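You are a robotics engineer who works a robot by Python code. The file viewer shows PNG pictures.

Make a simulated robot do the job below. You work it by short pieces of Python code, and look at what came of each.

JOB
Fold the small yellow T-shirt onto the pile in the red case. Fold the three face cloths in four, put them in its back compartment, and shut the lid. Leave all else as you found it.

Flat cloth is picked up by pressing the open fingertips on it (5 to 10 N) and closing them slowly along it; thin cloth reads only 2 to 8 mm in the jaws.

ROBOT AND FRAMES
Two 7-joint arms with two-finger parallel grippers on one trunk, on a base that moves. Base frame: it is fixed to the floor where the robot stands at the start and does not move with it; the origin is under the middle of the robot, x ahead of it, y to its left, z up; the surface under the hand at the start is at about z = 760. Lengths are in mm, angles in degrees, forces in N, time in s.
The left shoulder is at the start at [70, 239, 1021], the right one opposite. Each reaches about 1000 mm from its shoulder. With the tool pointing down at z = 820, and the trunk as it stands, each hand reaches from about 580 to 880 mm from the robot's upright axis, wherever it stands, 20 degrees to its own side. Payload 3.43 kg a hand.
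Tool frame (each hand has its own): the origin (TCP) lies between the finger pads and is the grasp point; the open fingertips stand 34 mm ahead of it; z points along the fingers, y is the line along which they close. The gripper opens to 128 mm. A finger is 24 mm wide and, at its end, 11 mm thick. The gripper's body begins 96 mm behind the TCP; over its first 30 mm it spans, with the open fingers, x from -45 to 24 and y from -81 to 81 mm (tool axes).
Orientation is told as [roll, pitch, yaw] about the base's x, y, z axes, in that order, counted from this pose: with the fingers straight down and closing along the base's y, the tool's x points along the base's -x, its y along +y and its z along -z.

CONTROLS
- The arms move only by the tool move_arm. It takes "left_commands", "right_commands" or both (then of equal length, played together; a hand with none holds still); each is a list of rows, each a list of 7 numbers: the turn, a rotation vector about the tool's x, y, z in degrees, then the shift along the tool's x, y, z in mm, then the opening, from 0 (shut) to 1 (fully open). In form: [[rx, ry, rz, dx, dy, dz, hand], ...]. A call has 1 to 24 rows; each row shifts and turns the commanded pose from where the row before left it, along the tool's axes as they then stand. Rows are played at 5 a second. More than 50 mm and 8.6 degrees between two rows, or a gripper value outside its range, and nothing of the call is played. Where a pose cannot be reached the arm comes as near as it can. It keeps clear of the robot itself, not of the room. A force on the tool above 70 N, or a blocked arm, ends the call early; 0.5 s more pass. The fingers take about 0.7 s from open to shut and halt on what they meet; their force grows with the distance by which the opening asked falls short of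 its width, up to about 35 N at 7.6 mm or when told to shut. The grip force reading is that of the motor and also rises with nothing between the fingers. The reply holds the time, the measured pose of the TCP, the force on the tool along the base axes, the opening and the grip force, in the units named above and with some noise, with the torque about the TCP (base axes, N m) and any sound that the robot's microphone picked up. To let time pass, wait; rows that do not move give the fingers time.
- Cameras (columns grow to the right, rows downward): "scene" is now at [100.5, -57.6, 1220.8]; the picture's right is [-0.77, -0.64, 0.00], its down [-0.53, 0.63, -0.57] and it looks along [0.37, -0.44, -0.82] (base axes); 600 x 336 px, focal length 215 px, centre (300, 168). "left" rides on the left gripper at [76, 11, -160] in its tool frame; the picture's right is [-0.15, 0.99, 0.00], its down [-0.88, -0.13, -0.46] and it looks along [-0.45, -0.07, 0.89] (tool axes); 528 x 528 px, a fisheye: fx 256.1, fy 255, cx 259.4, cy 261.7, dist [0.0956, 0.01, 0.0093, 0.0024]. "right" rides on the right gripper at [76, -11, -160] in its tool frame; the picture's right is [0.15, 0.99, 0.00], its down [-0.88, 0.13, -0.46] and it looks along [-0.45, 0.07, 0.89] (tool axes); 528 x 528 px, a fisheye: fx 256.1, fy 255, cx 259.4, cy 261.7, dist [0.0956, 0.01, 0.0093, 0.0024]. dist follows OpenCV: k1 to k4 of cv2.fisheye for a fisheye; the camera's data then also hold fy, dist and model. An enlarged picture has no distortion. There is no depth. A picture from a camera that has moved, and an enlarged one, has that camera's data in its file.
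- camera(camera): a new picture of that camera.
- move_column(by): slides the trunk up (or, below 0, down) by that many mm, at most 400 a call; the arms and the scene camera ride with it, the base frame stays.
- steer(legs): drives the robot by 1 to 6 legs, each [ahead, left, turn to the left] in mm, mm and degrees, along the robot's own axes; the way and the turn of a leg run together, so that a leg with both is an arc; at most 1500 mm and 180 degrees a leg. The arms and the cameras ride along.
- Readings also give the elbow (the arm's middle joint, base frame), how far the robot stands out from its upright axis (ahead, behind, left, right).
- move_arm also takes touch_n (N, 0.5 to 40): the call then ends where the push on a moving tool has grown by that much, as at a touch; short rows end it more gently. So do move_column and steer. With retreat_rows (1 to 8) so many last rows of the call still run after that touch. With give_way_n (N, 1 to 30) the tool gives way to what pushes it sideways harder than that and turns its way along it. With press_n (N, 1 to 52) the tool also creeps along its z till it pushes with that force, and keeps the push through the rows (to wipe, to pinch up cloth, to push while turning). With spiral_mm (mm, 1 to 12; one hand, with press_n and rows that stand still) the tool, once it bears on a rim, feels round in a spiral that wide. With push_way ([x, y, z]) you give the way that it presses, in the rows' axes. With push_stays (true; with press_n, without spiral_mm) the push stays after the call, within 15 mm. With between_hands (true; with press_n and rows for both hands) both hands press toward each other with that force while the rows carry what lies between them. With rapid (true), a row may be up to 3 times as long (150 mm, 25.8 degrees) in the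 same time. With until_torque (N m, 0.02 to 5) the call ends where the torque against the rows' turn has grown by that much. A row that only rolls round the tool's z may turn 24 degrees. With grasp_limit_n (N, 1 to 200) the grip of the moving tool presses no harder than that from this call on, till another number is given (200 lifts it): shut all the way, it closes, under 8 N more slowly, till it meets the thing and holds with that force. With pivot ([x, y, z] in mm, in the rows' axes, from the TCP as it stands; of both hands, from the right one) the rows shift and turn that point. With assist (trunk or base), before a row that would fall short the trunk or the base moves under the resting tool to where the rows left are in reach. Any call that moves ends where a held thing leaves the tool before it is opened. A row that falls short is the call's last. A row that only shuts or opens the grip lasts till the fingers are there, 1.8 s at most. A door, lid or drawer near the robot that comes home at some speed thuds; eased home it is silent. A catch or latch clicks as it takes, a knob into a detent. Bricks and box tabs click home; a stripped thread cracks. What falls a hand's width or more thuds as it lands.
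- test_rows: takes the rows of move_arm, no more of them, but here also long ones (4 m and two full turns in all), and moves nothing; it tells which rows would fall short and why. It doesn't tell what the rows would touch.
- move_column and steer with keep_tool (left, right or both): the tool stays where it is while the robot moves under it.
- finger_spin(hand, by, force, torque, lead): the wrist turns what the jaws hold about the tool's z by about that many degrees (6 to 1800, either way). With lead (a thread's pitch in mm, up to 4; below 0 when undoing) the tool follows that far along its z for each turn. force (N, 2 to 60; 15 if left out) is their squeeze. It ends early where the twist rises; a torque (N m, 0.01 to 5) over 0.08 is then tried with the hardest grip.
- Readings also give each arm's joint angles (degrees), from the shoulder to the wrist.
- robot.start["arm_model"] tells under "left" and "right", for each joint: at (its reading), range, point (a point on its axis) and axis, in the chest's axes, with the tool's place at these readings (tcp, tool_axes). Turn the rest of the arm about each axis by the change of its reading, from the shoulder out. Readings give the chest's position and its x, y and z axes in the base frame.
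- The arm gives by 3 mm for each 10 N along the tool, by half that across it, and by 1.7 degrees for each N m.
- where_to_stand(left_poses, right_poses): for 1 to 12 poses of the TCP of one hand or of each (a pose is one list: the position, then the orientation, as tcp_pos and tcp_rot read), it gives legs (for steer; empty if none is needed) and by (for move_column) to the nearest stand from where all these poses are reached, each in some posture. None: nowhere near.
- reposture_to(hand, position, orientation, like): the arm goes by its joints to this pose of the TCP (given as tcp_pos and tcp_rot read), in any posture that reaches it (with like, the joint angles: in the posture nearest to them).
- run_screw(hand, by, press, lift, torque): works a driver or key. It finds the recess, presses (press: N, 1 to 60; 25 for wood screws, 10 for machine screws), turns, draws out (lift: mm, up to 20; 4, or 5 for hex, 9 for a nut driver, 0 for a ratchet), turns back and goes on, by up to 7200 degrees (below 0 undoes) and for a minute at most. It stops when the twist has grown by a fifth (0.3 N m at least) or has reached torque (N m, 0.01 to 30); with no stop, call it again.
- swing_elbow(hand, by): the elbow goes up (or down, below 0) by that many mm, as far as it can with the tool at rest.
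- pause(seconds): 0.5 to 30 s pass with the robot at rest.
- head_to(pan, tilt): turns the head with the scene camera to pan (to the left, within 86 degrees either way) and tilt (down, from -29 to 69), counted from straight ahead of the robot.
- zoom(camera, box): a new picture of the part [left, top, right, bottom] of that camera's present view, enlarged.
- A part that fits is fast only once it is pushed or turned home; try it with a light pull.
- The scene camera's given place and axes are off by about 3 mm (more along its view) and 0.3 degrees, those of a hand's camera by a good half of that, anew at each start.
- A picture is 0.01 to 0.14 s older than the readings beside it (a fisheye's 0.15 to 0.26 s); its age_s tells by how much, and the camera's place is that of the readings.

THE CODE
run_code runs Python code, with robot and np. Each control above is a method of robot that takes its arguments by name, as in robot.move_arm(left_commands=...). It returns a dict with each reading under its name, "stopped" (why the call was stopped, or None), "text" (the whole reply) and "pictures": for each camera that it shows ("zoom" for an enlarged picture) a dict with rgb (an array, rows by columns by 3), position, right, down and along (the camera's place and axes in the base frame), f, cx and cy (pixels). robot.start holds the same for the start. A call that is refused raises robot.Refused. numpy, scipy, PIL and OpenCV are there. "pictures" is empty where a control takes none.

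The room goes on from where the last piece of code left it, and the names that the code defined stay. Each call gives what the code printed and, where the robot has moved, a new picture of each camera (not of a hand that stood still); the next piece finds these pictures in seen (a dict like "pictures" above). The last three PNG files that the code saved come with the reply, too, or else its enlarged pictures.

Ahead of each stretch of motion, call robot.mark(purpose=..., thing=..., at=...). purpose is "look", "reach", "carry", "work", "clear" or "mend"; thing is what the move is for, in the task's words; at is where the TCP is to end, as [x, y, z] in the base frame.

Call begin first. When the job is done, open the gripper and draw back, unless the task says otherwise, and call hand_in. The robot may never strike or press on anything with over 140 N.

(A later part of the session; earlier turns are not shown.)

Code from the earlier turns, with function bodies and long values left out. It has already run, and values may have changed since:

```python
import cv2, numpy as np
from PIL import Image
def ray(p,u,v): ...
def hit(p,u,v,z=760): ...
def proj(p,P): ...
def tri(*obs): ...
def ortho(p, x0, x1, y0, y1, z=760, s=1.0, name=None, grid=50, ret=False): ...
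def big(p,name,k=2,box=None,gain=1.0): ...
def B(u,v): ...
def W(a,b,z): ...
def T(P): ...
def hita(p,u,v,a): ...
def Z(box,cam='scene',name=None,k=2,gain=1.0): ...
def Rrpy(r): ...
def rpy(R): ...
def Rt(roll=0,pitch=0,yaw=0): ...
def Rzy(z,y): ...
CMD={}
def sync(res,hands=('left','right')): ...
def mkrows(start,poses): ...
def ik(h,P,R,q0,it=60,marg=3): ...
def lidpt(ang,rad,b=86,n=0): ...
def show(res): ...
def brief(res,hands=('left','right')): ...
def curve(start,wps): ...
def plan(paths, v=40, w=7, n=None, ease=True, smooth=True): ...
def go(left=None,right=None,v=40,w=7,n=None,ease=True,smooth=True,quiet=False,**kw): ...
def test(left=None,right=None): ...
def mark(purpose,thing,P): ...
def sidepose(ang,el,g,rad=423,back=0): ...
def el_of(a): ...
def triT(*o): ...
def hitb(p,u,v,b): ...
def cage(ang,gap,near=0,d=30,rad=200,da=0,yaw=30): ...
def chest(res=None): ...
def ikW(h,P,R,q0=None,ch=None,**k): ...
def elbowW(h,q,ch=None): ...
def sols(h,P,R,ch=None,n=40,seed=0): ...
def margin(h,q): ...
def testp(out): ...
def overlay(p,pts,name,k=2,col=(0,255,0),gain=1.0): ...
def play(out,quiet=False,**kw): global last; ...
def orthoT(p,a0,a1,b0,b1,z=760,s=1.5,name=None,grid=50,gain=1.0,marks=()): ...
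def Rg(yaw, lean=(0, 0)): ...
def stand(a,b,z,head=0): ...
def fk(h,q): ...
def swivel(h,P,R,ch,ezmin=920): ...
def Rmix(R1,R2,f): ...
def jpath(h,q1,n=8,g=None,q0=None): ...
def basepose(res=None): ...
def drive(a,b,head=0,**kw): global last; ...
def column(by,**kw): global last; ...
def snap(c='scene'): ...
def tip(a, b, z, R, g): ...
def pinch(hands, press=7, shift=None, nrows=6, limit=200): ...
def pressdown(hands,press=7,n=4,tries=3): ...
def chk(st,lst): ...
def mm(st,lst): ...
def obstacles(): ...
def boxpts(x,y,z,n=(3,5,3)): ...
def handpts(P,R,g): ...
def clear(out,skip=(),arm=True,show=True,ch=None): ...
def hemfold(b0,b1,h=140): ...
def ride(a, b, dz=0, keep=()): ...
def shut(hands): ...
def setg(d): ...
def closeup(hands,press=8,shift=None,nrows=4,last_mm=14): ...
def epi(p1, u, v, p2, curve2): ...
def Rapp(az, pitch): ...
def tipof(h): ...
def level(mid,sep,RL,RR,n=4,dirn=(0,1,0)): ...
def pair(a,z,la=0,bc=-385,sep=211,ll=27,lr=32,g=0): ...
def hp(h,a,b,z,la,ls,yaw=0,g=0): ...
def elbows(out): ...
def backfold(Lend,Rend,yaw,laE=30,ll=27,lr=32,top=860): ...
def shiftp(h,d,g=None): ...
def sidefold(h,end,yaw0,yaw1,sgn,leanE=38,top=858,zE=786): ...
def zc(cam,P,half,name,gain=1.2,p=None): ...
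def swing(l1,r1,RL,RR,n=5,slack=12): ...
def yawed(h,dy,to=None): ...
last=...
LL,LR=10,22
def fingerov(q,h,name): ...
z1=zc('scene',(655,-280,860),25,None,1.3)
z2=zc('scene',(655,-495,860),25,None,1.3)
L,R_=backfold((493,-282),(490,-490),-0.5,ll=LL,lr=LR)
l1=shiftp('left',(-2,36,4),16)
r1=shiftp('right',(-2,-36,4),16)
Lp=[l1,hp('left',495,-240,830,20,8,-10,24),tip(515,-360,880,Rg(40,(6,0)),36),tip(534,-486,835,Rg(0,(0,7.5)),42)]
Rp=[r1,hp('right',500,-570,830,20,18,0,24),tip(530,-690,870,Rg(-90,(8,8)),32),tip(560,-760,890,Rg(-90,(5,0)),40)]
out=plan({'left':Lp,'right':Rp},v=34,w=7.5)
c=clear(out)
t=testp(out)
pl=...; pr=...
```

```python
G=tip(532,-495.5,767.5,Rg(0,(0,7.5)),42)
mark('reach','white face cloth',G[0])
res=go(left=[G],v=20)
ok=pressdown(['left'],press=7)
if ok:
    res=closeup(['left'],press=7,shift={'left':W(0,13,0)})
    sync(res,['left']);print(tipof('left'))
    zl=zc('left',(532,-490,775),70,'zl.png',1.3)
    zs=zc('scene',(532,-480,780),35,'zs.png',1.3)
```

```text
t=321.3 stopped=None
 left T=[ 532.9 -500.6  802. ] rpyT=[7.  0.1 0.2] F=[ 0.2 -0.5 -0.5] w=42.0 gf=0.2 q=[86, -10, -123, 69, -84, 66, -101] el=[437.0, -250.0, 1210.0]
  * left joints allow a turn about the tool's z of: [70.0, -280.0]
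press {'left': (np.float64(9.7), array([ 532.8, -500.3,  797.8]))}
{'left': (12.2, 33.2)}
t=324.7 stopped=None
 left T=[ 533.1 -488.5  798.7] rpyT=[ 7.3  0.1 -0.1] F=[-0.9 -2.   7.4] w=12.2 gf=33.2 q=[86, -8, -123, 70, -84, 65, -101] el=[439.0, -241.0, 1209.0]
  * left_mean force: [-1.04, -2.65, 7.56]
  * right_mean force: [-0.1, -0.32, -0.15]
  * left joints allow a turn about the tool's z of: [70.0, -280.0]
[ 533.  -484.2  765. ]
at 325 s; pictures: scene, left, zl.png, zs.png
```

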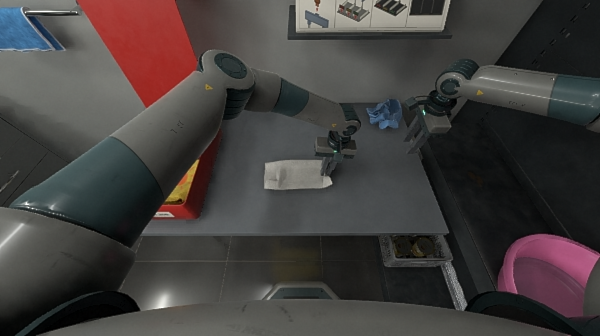

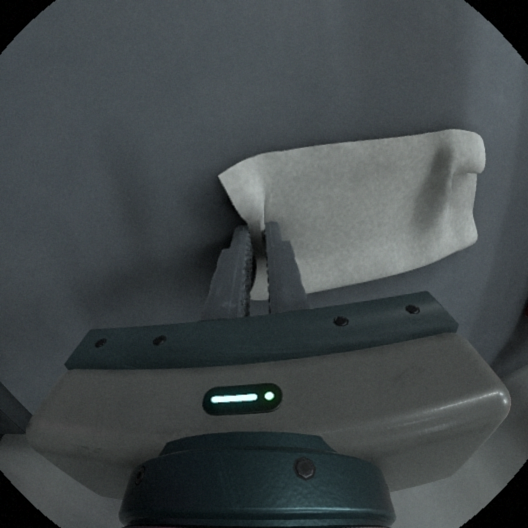

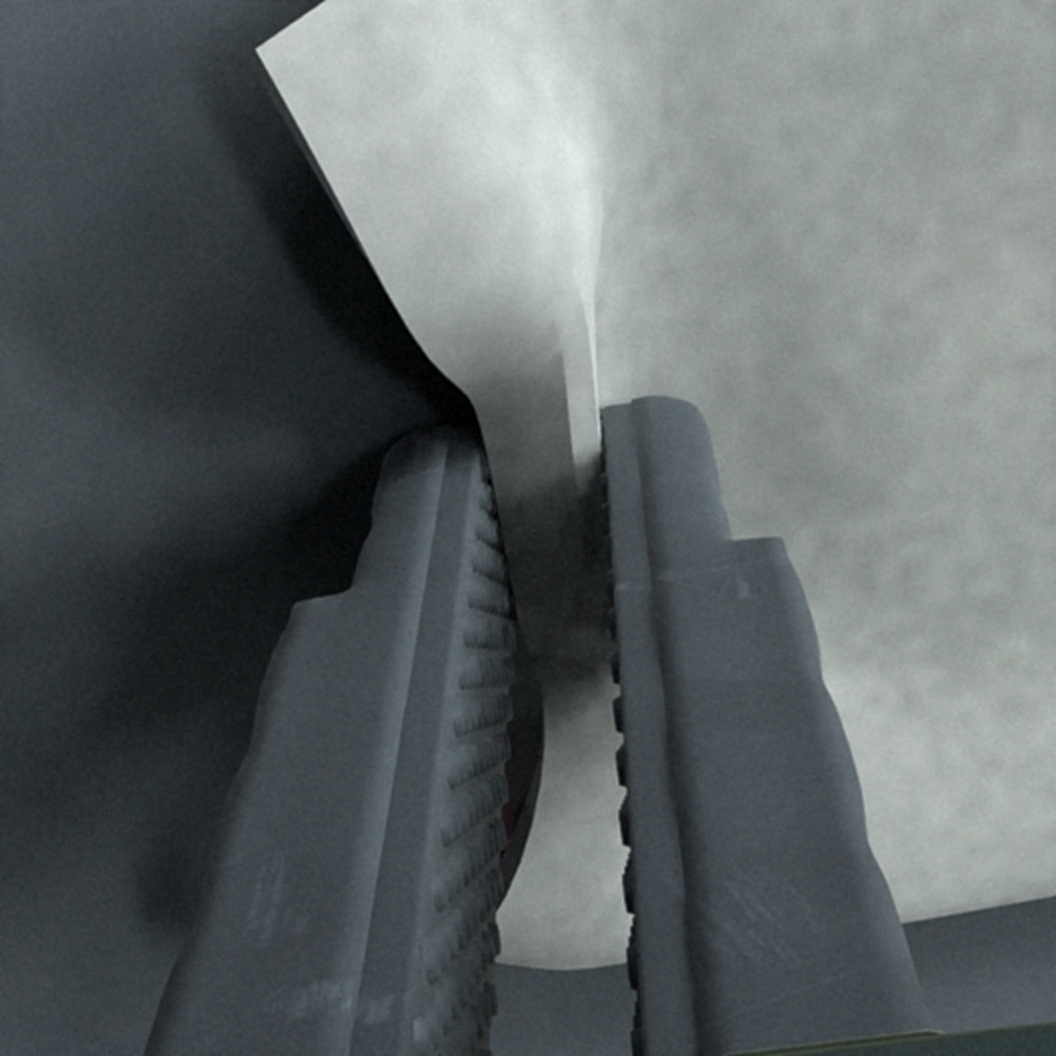

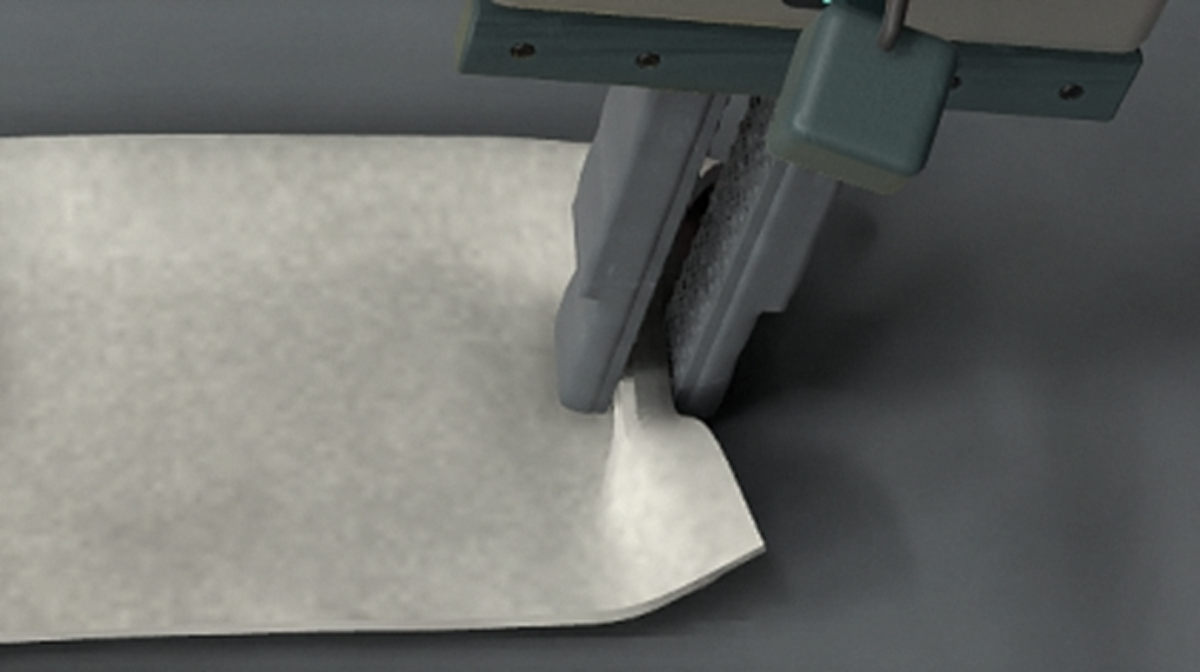

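```python
L=sidefold('left',(532,-279),0,0,1,zE=788)
out=plan({'left':L},v=22,w=5)
c=clear(out);t=testp(out);print(len(out['left']),c,t)
if c>15 and 'every row' in t:
    mark('work','white face cloth',L[-1][0])
    res=play(out)
    zs=zc('scene',(530,-330,780),50,'zs.png',1.2)
    orthoT(zs,440,640,-440,-200,z=776,s=3.5,name='so.png',grid=20)
    pl=snap('left');orthoT(pl,440,640,-440,-200,z=776,s=3.5,name='a.png',grid=20)
```

```text
clearances {}
15 48 every row is in reach
t=328.8 stopped=None
 left T=[ 530.5 -256.7  811.5] rpyT=[-37.8  -0.1   0.4] F=[-1.5  0.1  2.2] w=12.6 gf=34.4 q=[74, 44, -107, 96, -72, 35, -145] el=[339.0, 123.0, 1158.0]
  * left joints allow a turn about the tool's z of: [30.0, -360.0]
at 329 s; pictures: scene, left, zs.png, so.png, a.png
```

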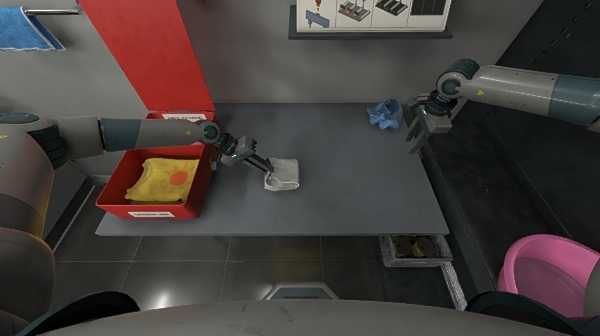

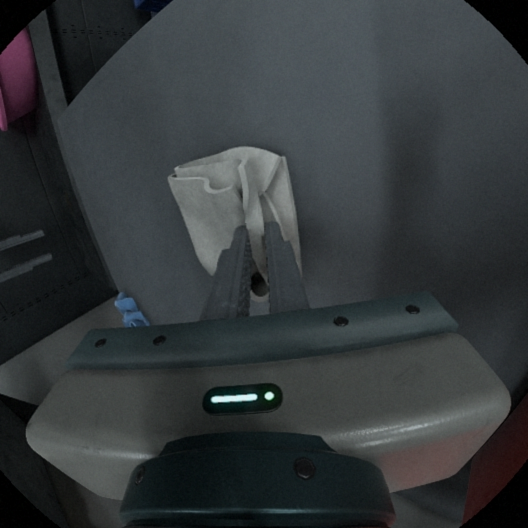

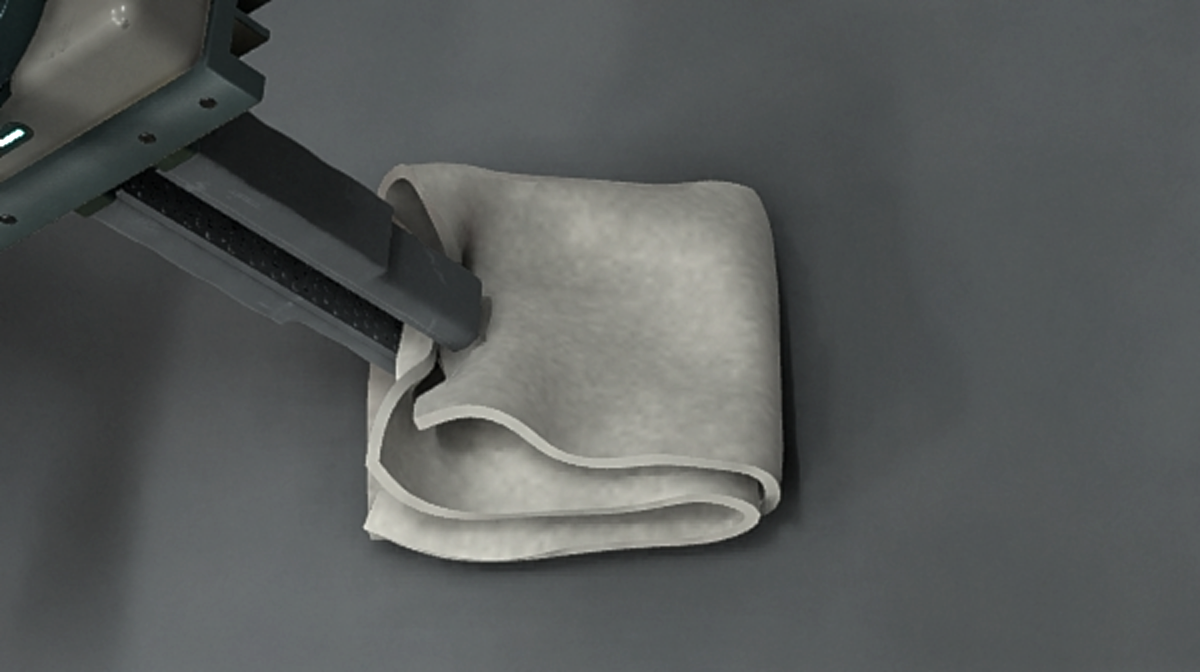

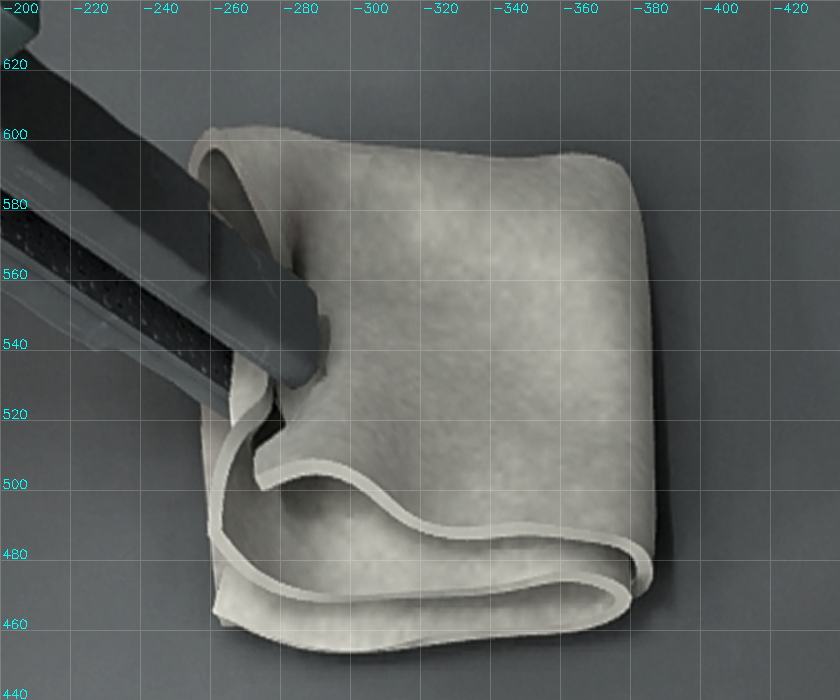

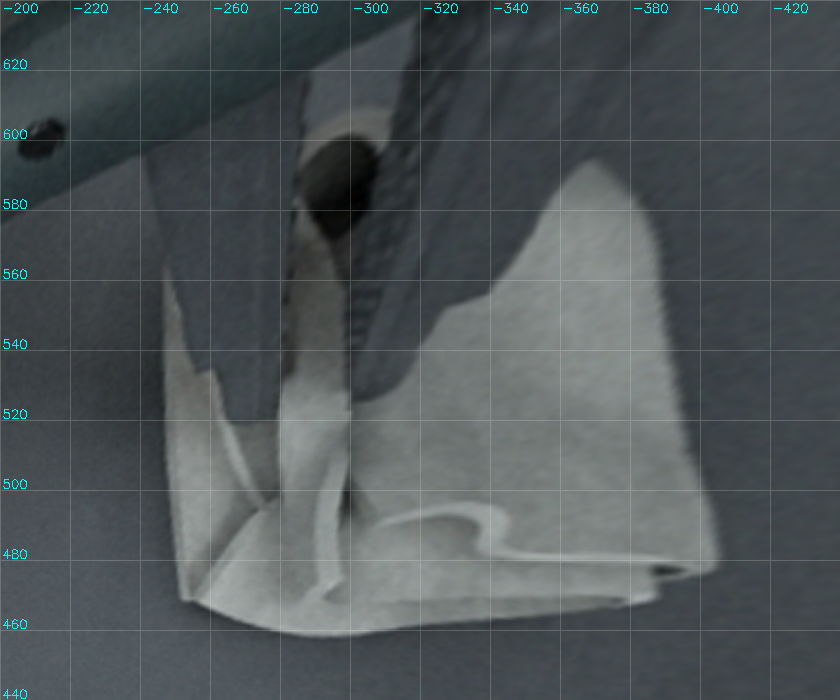

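```python
sync(last,['left'])
p1=shiftp('left',(0,2,4),24)
t0=tipof('left');R=CMD['left'][1]
Lp=[tip(t0[0],t0[1]+22,t0[2]+8,R,25),tip(t0[0],t0[1]+48,t0[2]+22,R,28),tip(532,-240,850,Rg(0,(0,-25)),45),tip(532,-268,845,Rg(0,(0,-14)),58)]
mark('clear','white face cloth',Lp[-1][0])
res=go(left=[p1],n=2,quiet=True)
res=go(left=Lp,v=18,w=5)
zs=zc('scene',(530,-330,780),50,'zs.png',1.2)
orthoT(zs,440,640,-440,-200,z=776,s=3.5,name='so.png',grid=20)
pl=snap('left');orthoT(pl,440,640,-440,-200,z=776,s=3.5,name='a.png',grid=20)
```

```text
t=333.1 stopped=None
 left T=[ 531.3 -259.6  877.5] rpyT=[-14.3   0.   -0.2] F=[-0.1  0.4 -0.1] w=58.7 gf=0.1 q=[92, 35, -117, 104, -89, 51, -114] el=[391.0, 71.0, 1258.0]
  * left joints allow a turn about the tool's z of: [50.0, -290.0]
at 333 s; pictures: scene, left, zs.png, so.png, a.png
```

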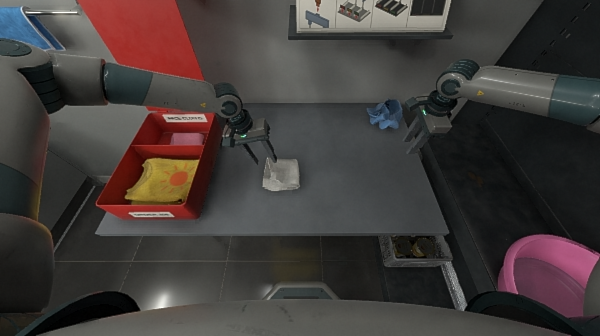

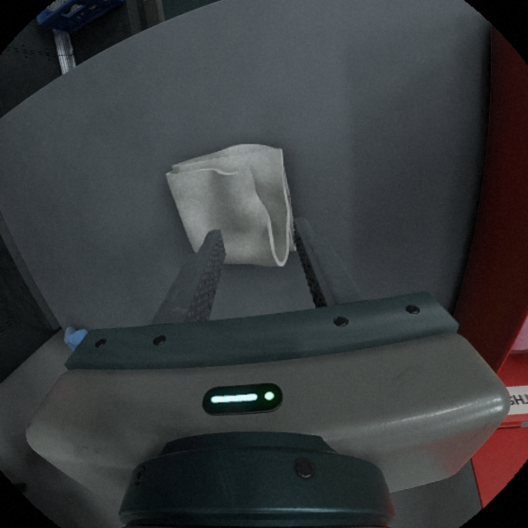

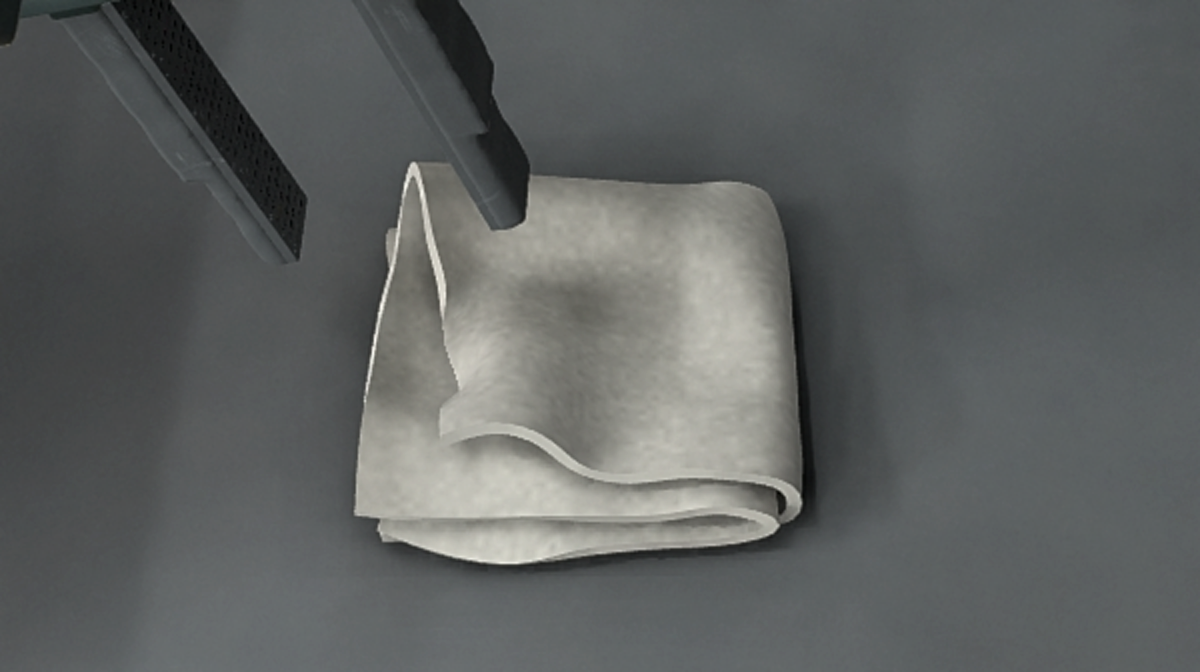

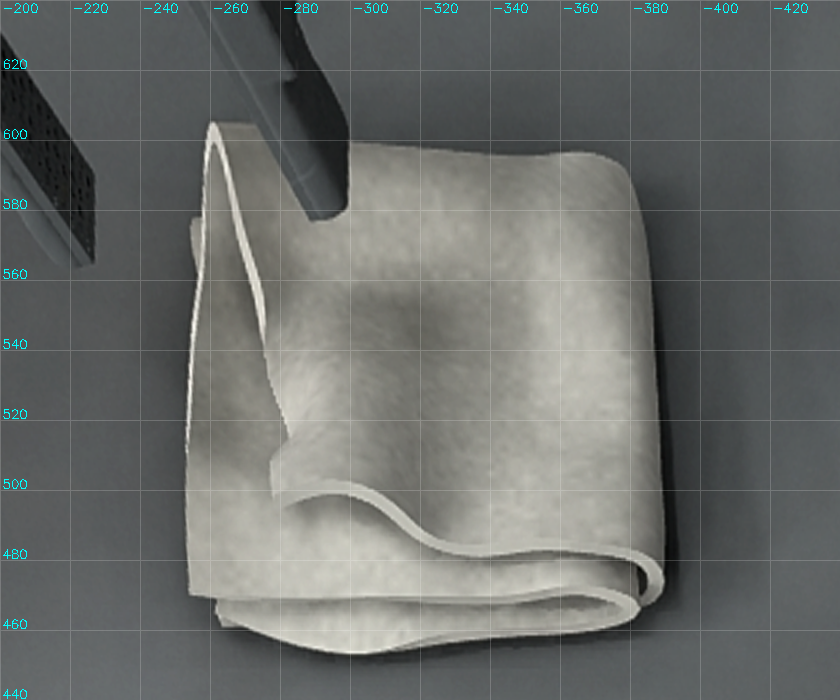

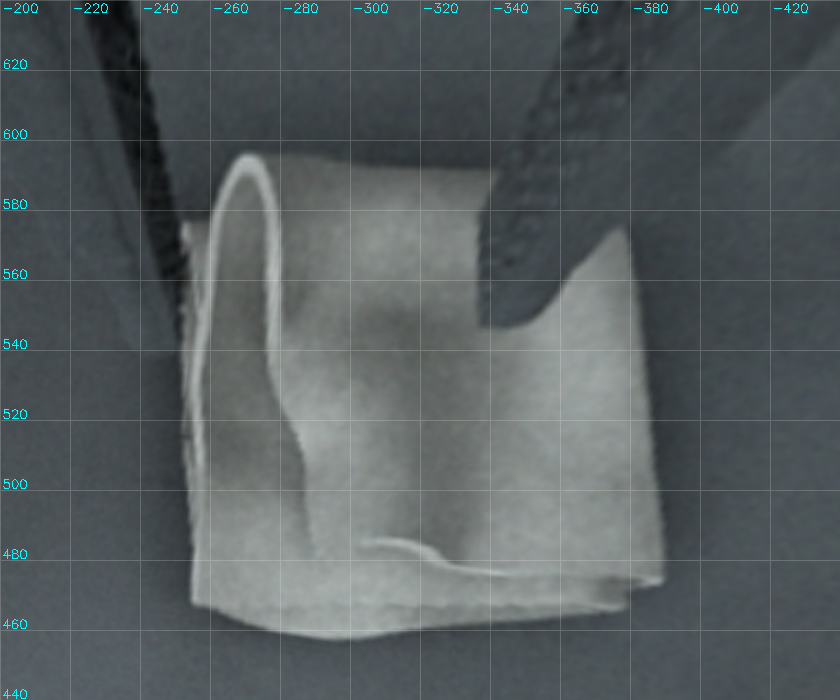

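```python
st=(*basepose()[:2],1258)
print(robot.start['arm_model']['left'].keys() if isinstance(robot.start['arm_model']['left'],dict) else type(robot.start['arm_model']['left']))
for y in (0,5,10):
  for ln in (-5,-14,-25):
    print(y,ln,end=' ');chk(st,[('left',tip(665,60,930,Rg(y,(0,ln)),0)),('left',tip(665,130,805,Rg(y,(0,ln)),0))])
for y in (0,5):
  for ln in (-14,-25):
    o=plan({'left':[tip(600,-100,1000,Rg(y,(0,-10)),0),tip(665,40,1000,Rg(y,(0,ln)),0),tip(665,130,805,Rg(y,(0,ln)),0)]},v=45)
    print(y,ln,testp(o)[:400])
```

```text
dict_keys(['at', 'range', 'point', 'axis', 'slides', 'tcp', 'tool_axes'])
0 -5 (np.float64(-49.41039963647532), np.float64(-387.6326900659486), 1258)  | m6 q7=-165 q4=62 | --
0 -14 (np.float64(-49.41039963647532), np.float64(-387.6326900659486), 1258)  | -- | --
0 -25 (np.float64(-49.41039963647532), np.float64(-387.6326900659486), 1258)  | -- | --
5 -5 (np.float64(-49.41039963647532), np.float64(-387.6326900659486), 1258)  | m11 q7=-160 q4=62 | --
5 -14 (np.float64(-49.41039963647532), np.float64(-387.6326900659486), 1258)  | m5 q7=-166 q4=56 | --
5 -25 (np.float64(-49.41039963647532), np.float64(-387.6326900659486), 1258)  | -- | --
10 -5 (np.float64(-49.41039963647532), np.float64(-387.6326900659486), 1258)  | m17 q7=-154 q4=62 | --
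10 -14 (np.float64(-49.41039963647532), np.float64(-387.6326900659486), 1258)  | m10 q7=-161 q4=56 | --
10 -25 (np.float64(-49.41039963647532), np.float64(-387.6326900659486), 1258)  | -- | --
0 -14 left hand would fall short: row 14, 15, 16, 17, 18 (row 14: joint 7 at its end (1 is at the shoulder); short by 26.0 mm and 0.0 degrees; another posture of the arm reaches the last pose; with assist the robot looks for a place from which the rows are in reach)
0 -25 left hand would fall short: row 12, 13, 14, 15, 16, 17, 18 (row 12: joint 7 at its end (1 is at the shoulder); short by 10.0 mm and 1.0 degrees; the last pose is in reach with the trunk moved by -100.0 mm; with assist the robot looks for a place from which the rows are in reach)
5 -14 left hand would fall short: row 15, 16, 17, 18 (row 15: joint 7 at its end (1 is at the shoulder); short by 19.0 mm and 0.0 degrees; another posture of the arm reaches the last pose; with assist the robot looks for a place from which the rows are in reach)
5 -25 left hand would fall short: row 13, 14, 15, 16, 17, 18 (row 13: joint 7 at its end (1 is at the shoulder); short by 9.0 mm and 0.0 degrees; the last pose is in reach with the trunk moved by -100.0 mm; with assist the robot looks for a place from which the rows are in reach)
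at 333 s; pictures: scene
```

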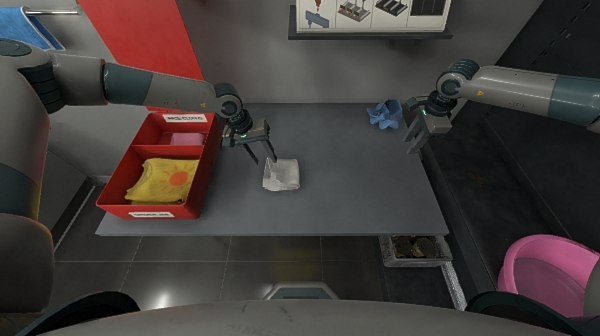

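```python
for stn in ((-49,-200),(-49,-160),(-20,-200)):
    chk((*stn,1258),[('left',tip(665,55,900,Rg(0,(0,-32)),0)),('left',tip(665,116,795,Rg(0,(0,-16)),0)),('left',tip(690,100,935,Rg(0,(0,0)),0))])
G=tip(531,-286.5,771,Rg(-1,(0,-10)),76)
pre=tip(531,-284,815,Rg(-1,(0,-10.5)),76)
mark('reach','folded white face cloth',G[0])
res=go(left=[pre,G],v=16)
ok=pressdown(['left'],press=5)
print(tipof('left'))
zs=zc('scene',(530,-320,780),50,'zs.png',1.2)
```

```text
(-49, -200, 1258)  | m9 q7=-162 q4=66 | m9 q7=-162 q4=60 | m24 q7=-147 q4=66
(-49, -160, 1258)  | m14 q7=-157 q4=68 | m14 q7=-157 q4=63 | m28 q7=-143 q4=67
(-20, -200, 1258)  | m13 q7=-158 q4=74 | m14 q7=-157 q4=69 | m29 q7=-142 q4=75
t=334.7 stopped=None
 left T=[ 530.8 -280.8  804.4] rpyT=[-10.4   0.   -1.2] F=[-0.4 -0.1  1.8] w=75.6 gf=0.1 q=[86, 28, -121, 97, -94, 49, -111] el=[412.0, 25.0, 1219.0]
  * left joints allow a turn about the tool's z of: [60.0, -280.0]
press {'left': (np.float64(3.0), array([ 530.8, -281. ,  803.2]))}
press {'left': (np.float64(3.9), array([ 530.7, -280.7,  802.4]))}
[ 530.6 -286.9  769. ]
at 337 s; pictures: scene, left, zs.png
```

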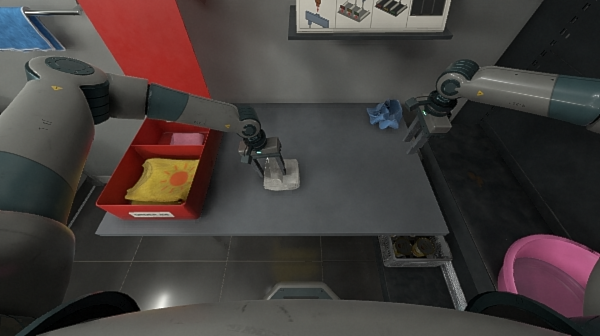

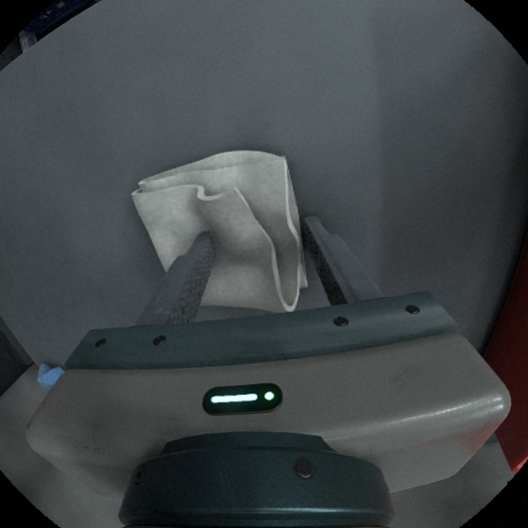

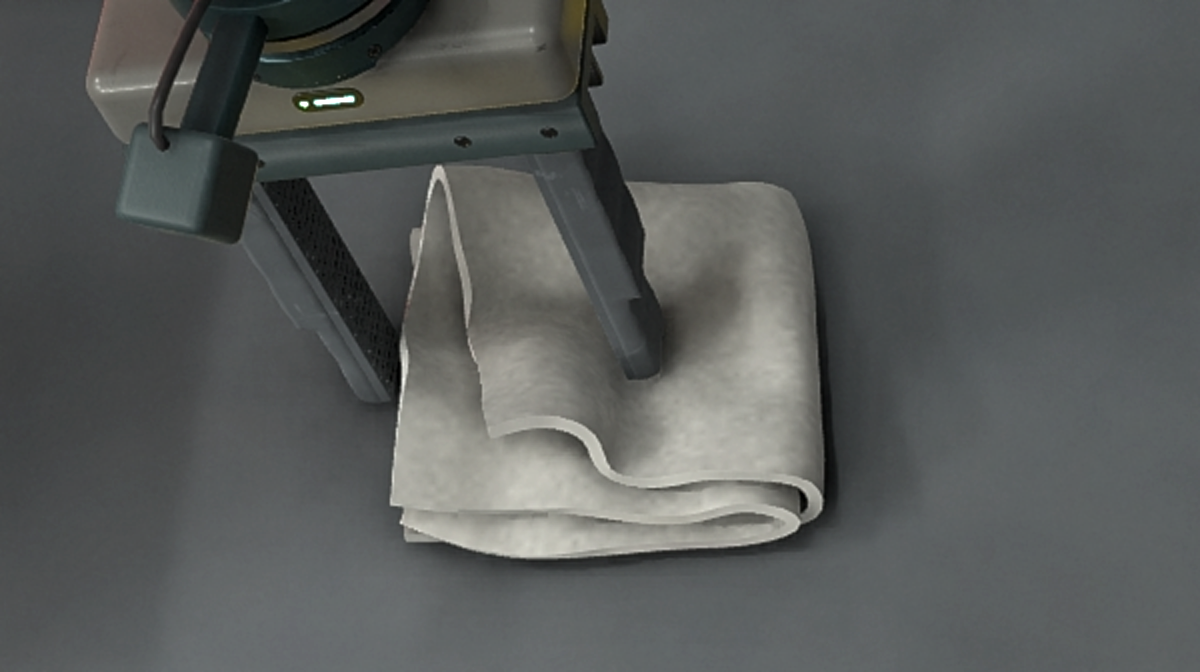

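```python
t0=tipof('left');bo=t0[1]+37.2   # outer pad corner
rows=[]
for g,ln in ((70,11.3),(63,12.4),(56,13.6)):
    rows.append(tip(t0[0],bo-g/2*np.cos(np.radians(ln)),768.4,Rg(-1,(0,-ln)),g))
bi=bo-56*np.cos(np.radians(13.6))
for g,ln in ((50,14.8),(44,16),(38,17),(32,17.5),(27,17.5)):
    rows.append(tip(t0[0],bi+g/2*np.cos(np.radians(ln)),768.0,Rg(-1,(0,-ln)),g))
mark('reach','folded white face cloth',rows[-1][0])
res=play({'left':rows},press_n=6)
print(tipof('left'))
zs=zc('scene',(530,-320,780),50,'zs.png',1.2)
zl=zc('left',(520,-300,785),110,'zl.png',1.2)
```

```text
t=338.7 stopped=None
 left T=[ 530.4 -278.3  801.6] rpyT=[-17.1  -0.4  -1.1] F=[-1.4  5.7  6.1] w=25.8 gf=1.3 q=[84, 32, -118, 98, -92, 44, -116] el=[399.0, 51.0, 1205.0]
  * left joints allow a turn about the tool's z of: [50.0, -290.0]
[ 530.5 -288.3  769.1]
at 339 s; pictures: scene, left, zs.png, zl.png
```

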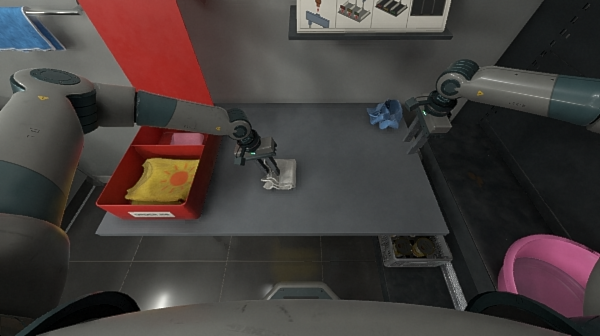

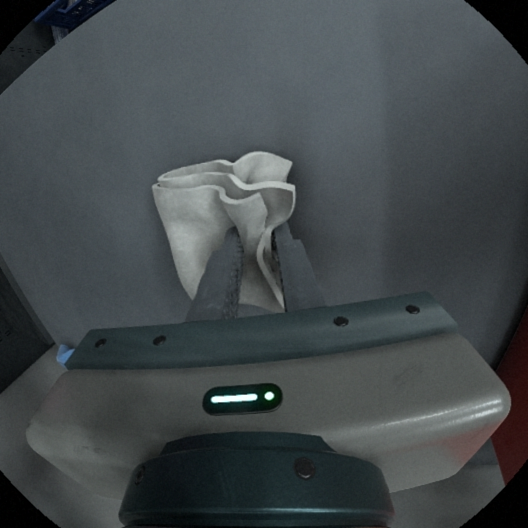

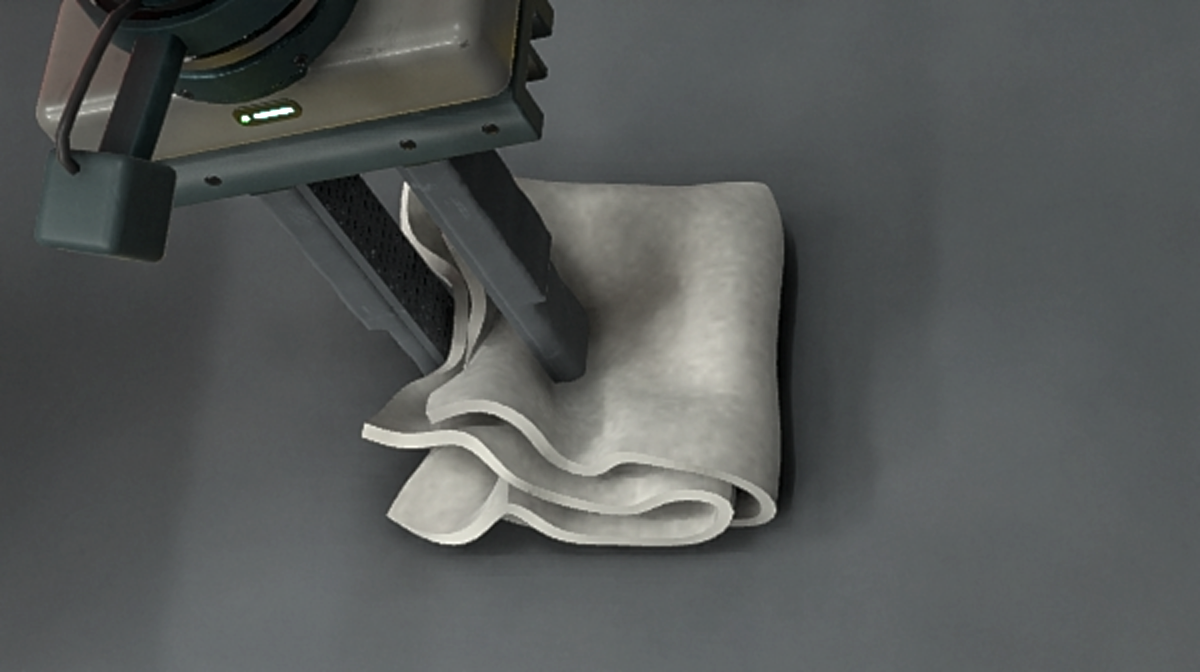

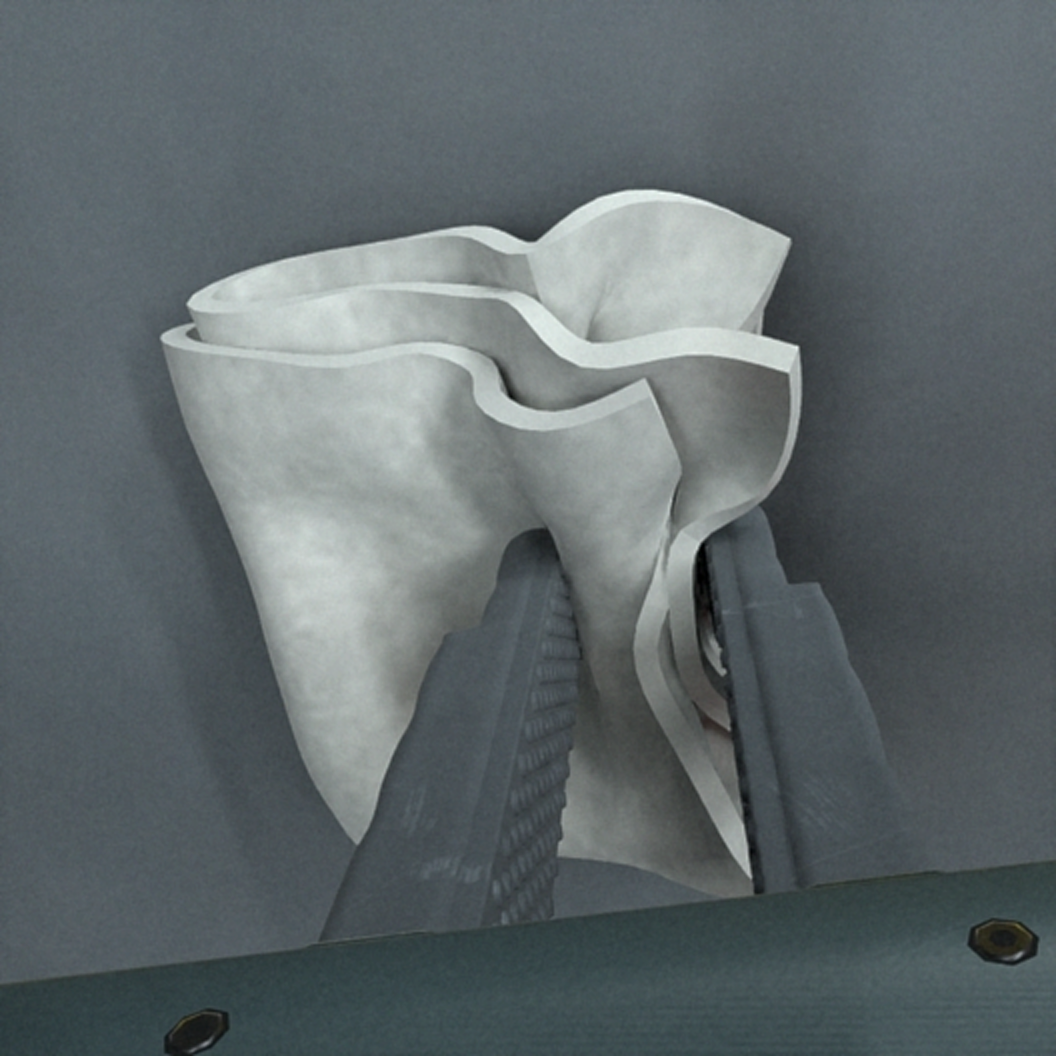

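```python
res=shut(['left']);sync(res,['left']);CMD['left'][2]=0.
t0=tipof('left');print(t0)
Lp=[tip(t0[0],t0[1]-8,810,Rg(-1,(0,-17)),0),tip(535,-315,880,Rg(0,(0,-14)),0),tip(560,-300,1020,Rg(0,(0,-15)),0)]
out=plan({'left':Lp},v=28)
c=clear(out);t=testp(out);print(len(out['left']),c,t)
mark('carry','folded white face cloth',Lp[-1][0])
res=play(out)
zs=zc('scene',(560,-310,960),60,'zs.png',1.2)
zl=zc('left',(560,-310,980),110,'zl.png',1.2)
```

```text
{'left': (13.4, 34.5)}
[ 530.7 -291.5  770.1]
clearances {}
11 123 every row is in reach
t=341.9 stopped=None
 left T=[ 558.7 -292.2 1050.4] rpyT=[-14.8  -0.3   0. ] F=[-0.3  0.4 -0.5] w=13.0 gf=35.0 q=[105, 33, -109, 102, -73, 64, -116] el=[388.0, 58.0, 1348.0]
  * left joints allow a turn about the tool's z of: [50.0, -310.0]
at 342 s; pictures: scene, left, zs.png, zl.png
```

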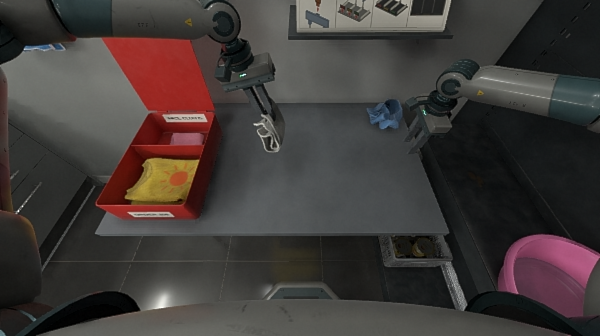

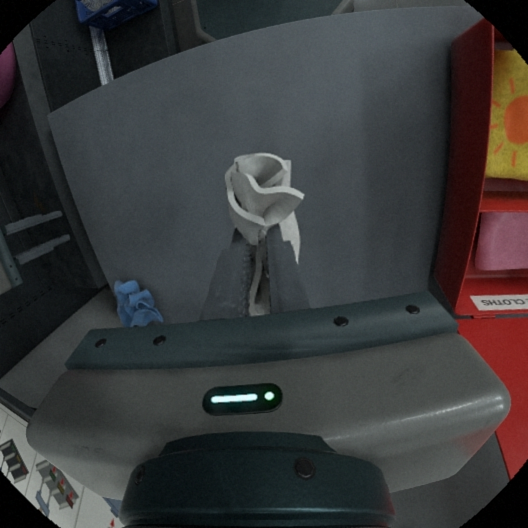

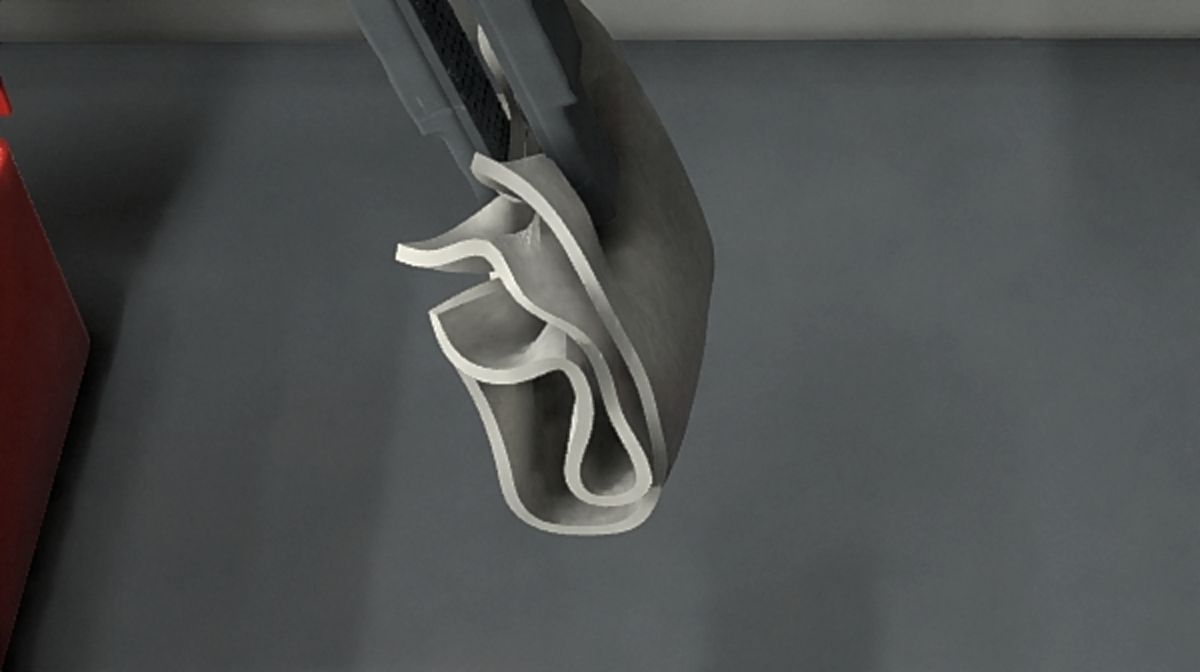

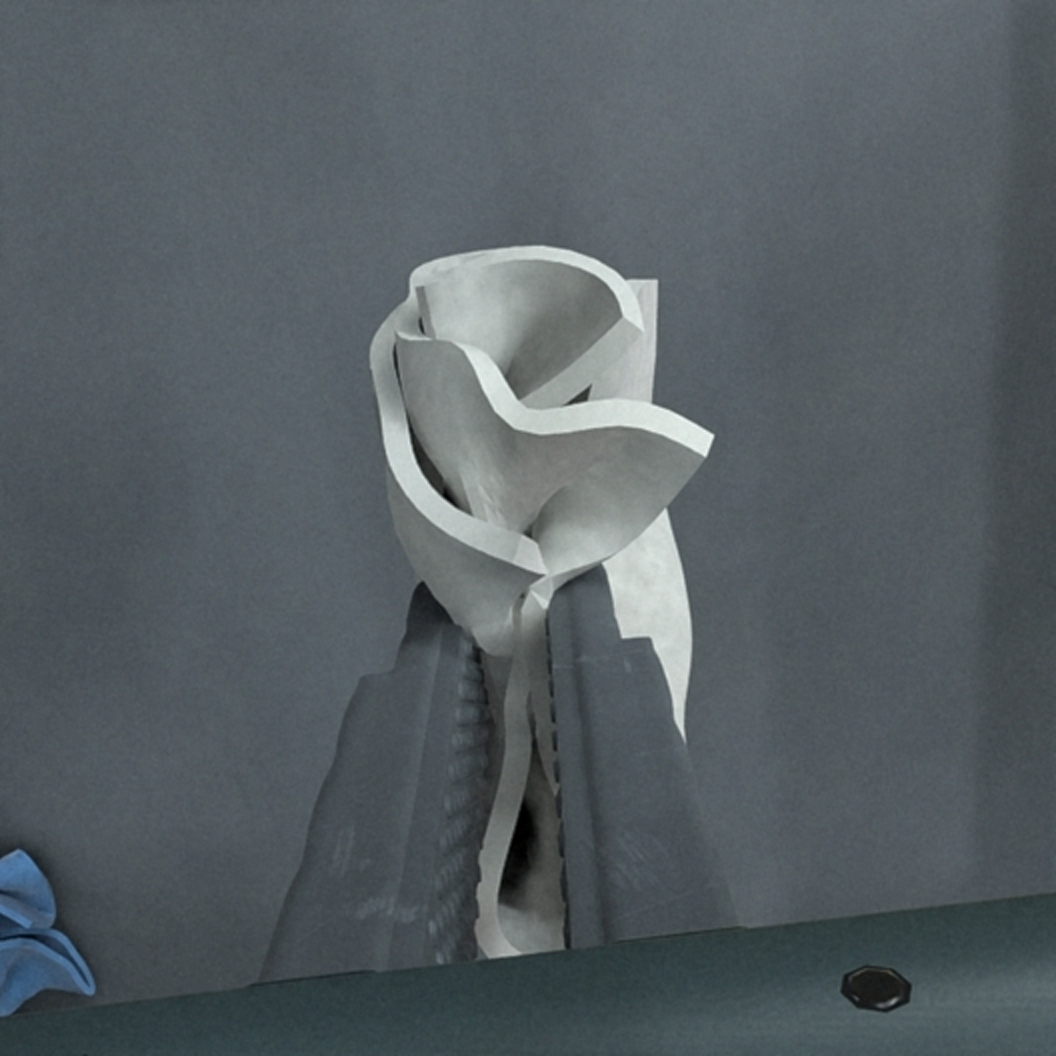

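```python
print('tips',tipof('left'))
print('L4c',triT((zs,476,160),(zl,545,575)))
print('L3c',triT((zs,398,253),(zl,712,440)))
print('L2c',triT((zs,432,314),(zl,632,322)))
for uv in ((465,375),(475,390),(460,368)): print('L1c',uv,triT((zs,*uv),(zl,657,281)))
print('L1 ray',[hita(zl,657,281,a) for a in (490,495,500,505)])
for nm,uv in (('outerU',(585,531)),('innerU',(610,499)),('L1',(475,390)),('L1b',(505,485)),('L4b',(660,470))):
    print(nm,[hita(zs,*uv,a) for a in (490,500)])
print(ride(-35,-190))
```

```text
tips [ 558.8 -300.9 1017.5]
L4c (array([ 535.7, -285. , 1056.3]), [0.8, 0.8])
L3c (array([ 523. , -261.6, 1034.5]), [0.3, 0.3])
L2c (array([ 505.1, -272.6, 1029.1]), [0.2, 0.2])
L1c (465, 375) (array([ 503.8, -275.1, 1004. ]), [3.1, 3.1])
L1c (475, 390) (array([ 504.7, -276.5,  996.6]), [3.4, 3.4])
L1c (460, 368) (array([ 503.4, -274.4, 1007.4]), [2.9, 2.9])
L1 ray [array([ 490. , -253.6, 1124.3]), array([ 495. , -261.1, 1076. ]), array([ 500. , -268.6, 1027.6]), array([ 505. , -276.2,  979.2])]
outerU [array([ 490. , -307.6,  952.5]), array([ 500. , -305.6,  940.1])]
innerU [array([ 490. , -316.6,  967.4]), array([ 500. , -314.8,  955.5])]
L1 [array([ 490. , -283.7, 1014.6]), array([ 500. , -281.1, 1003.8])]
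L1b [array([ 490. , -286.5,  973.9]), array([ 500. , -283.9,  962.1])]
L4b [array([ 490. , -332.4,  980.5]), array([ 500. , -331. ,  968.8])]
clearances {}
121
at 342 s; pictures: none, as the robot has not moved
```

```python
mark('carry','folded white face cloth',tip(667,42,930,Rg(0,(0,-20)),0)[0])
drive(-35,-190)
CMD['left'][2]=0.;CMD['right'][2]=40/128
Lp=[tip(640,-10,1005,Rg(0,(0,-17)),0),tip(667,42,965,Rg(0,(0,-19)),0),tip(667,46,905,Rg(0,(0,-21)),0)]
out=plan({'left':Lp},v=26)
c=clear(out);t=testp(out);print(len(out['left']),c,t)
if c>15 and 'every row' in t:
    res=play(out)
    zs=zc('scene',(667,60,830),60,'zs.png',1.3)
    zl=zc('left',(650,50,850),130,'zl.png',1.3)
```

```text
t=344.0 stopped=None
 left T=[ 573.9  -98.4 1050.4] rpyT=[-14.7  -0.3   0.1] F=[-0.5  0.2 -0.1] w=13.0 gf=34.9 q=[105, 33, -109, 102, -73, 64, -116] el=[405.0, 251.0, 1349.0]
 right T=[ 569.4 -565.3  923.6] rpyT=[  4.7   0.  -90.2] F=[-0.  -0.4 -0.2] w=39.8 gf=0.0 q=[87, 57, -101, 102, -98, 74, -44] el=[291.0, -775.0, 1239.0]
base [ -33.7 -193.7   -0.5]
clearances {}
11 49 every row is in reach
t=347.2 stopped=None
 left T=[667.3  57.4 936.3] rpyT=[-20.8   0.    0.2] F=[-0.3  0.8  0.8] w=12.7 gf=34.9 q=[91, 42, -107, 78, -67, 62, -151] el=[381.0, 306.0, 1252.0]
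  * left joints allow a turn about the tool's z of: [20.0, -340.0]
at 348 s; pictures: scene, right, left, zs.png, zl.png
```

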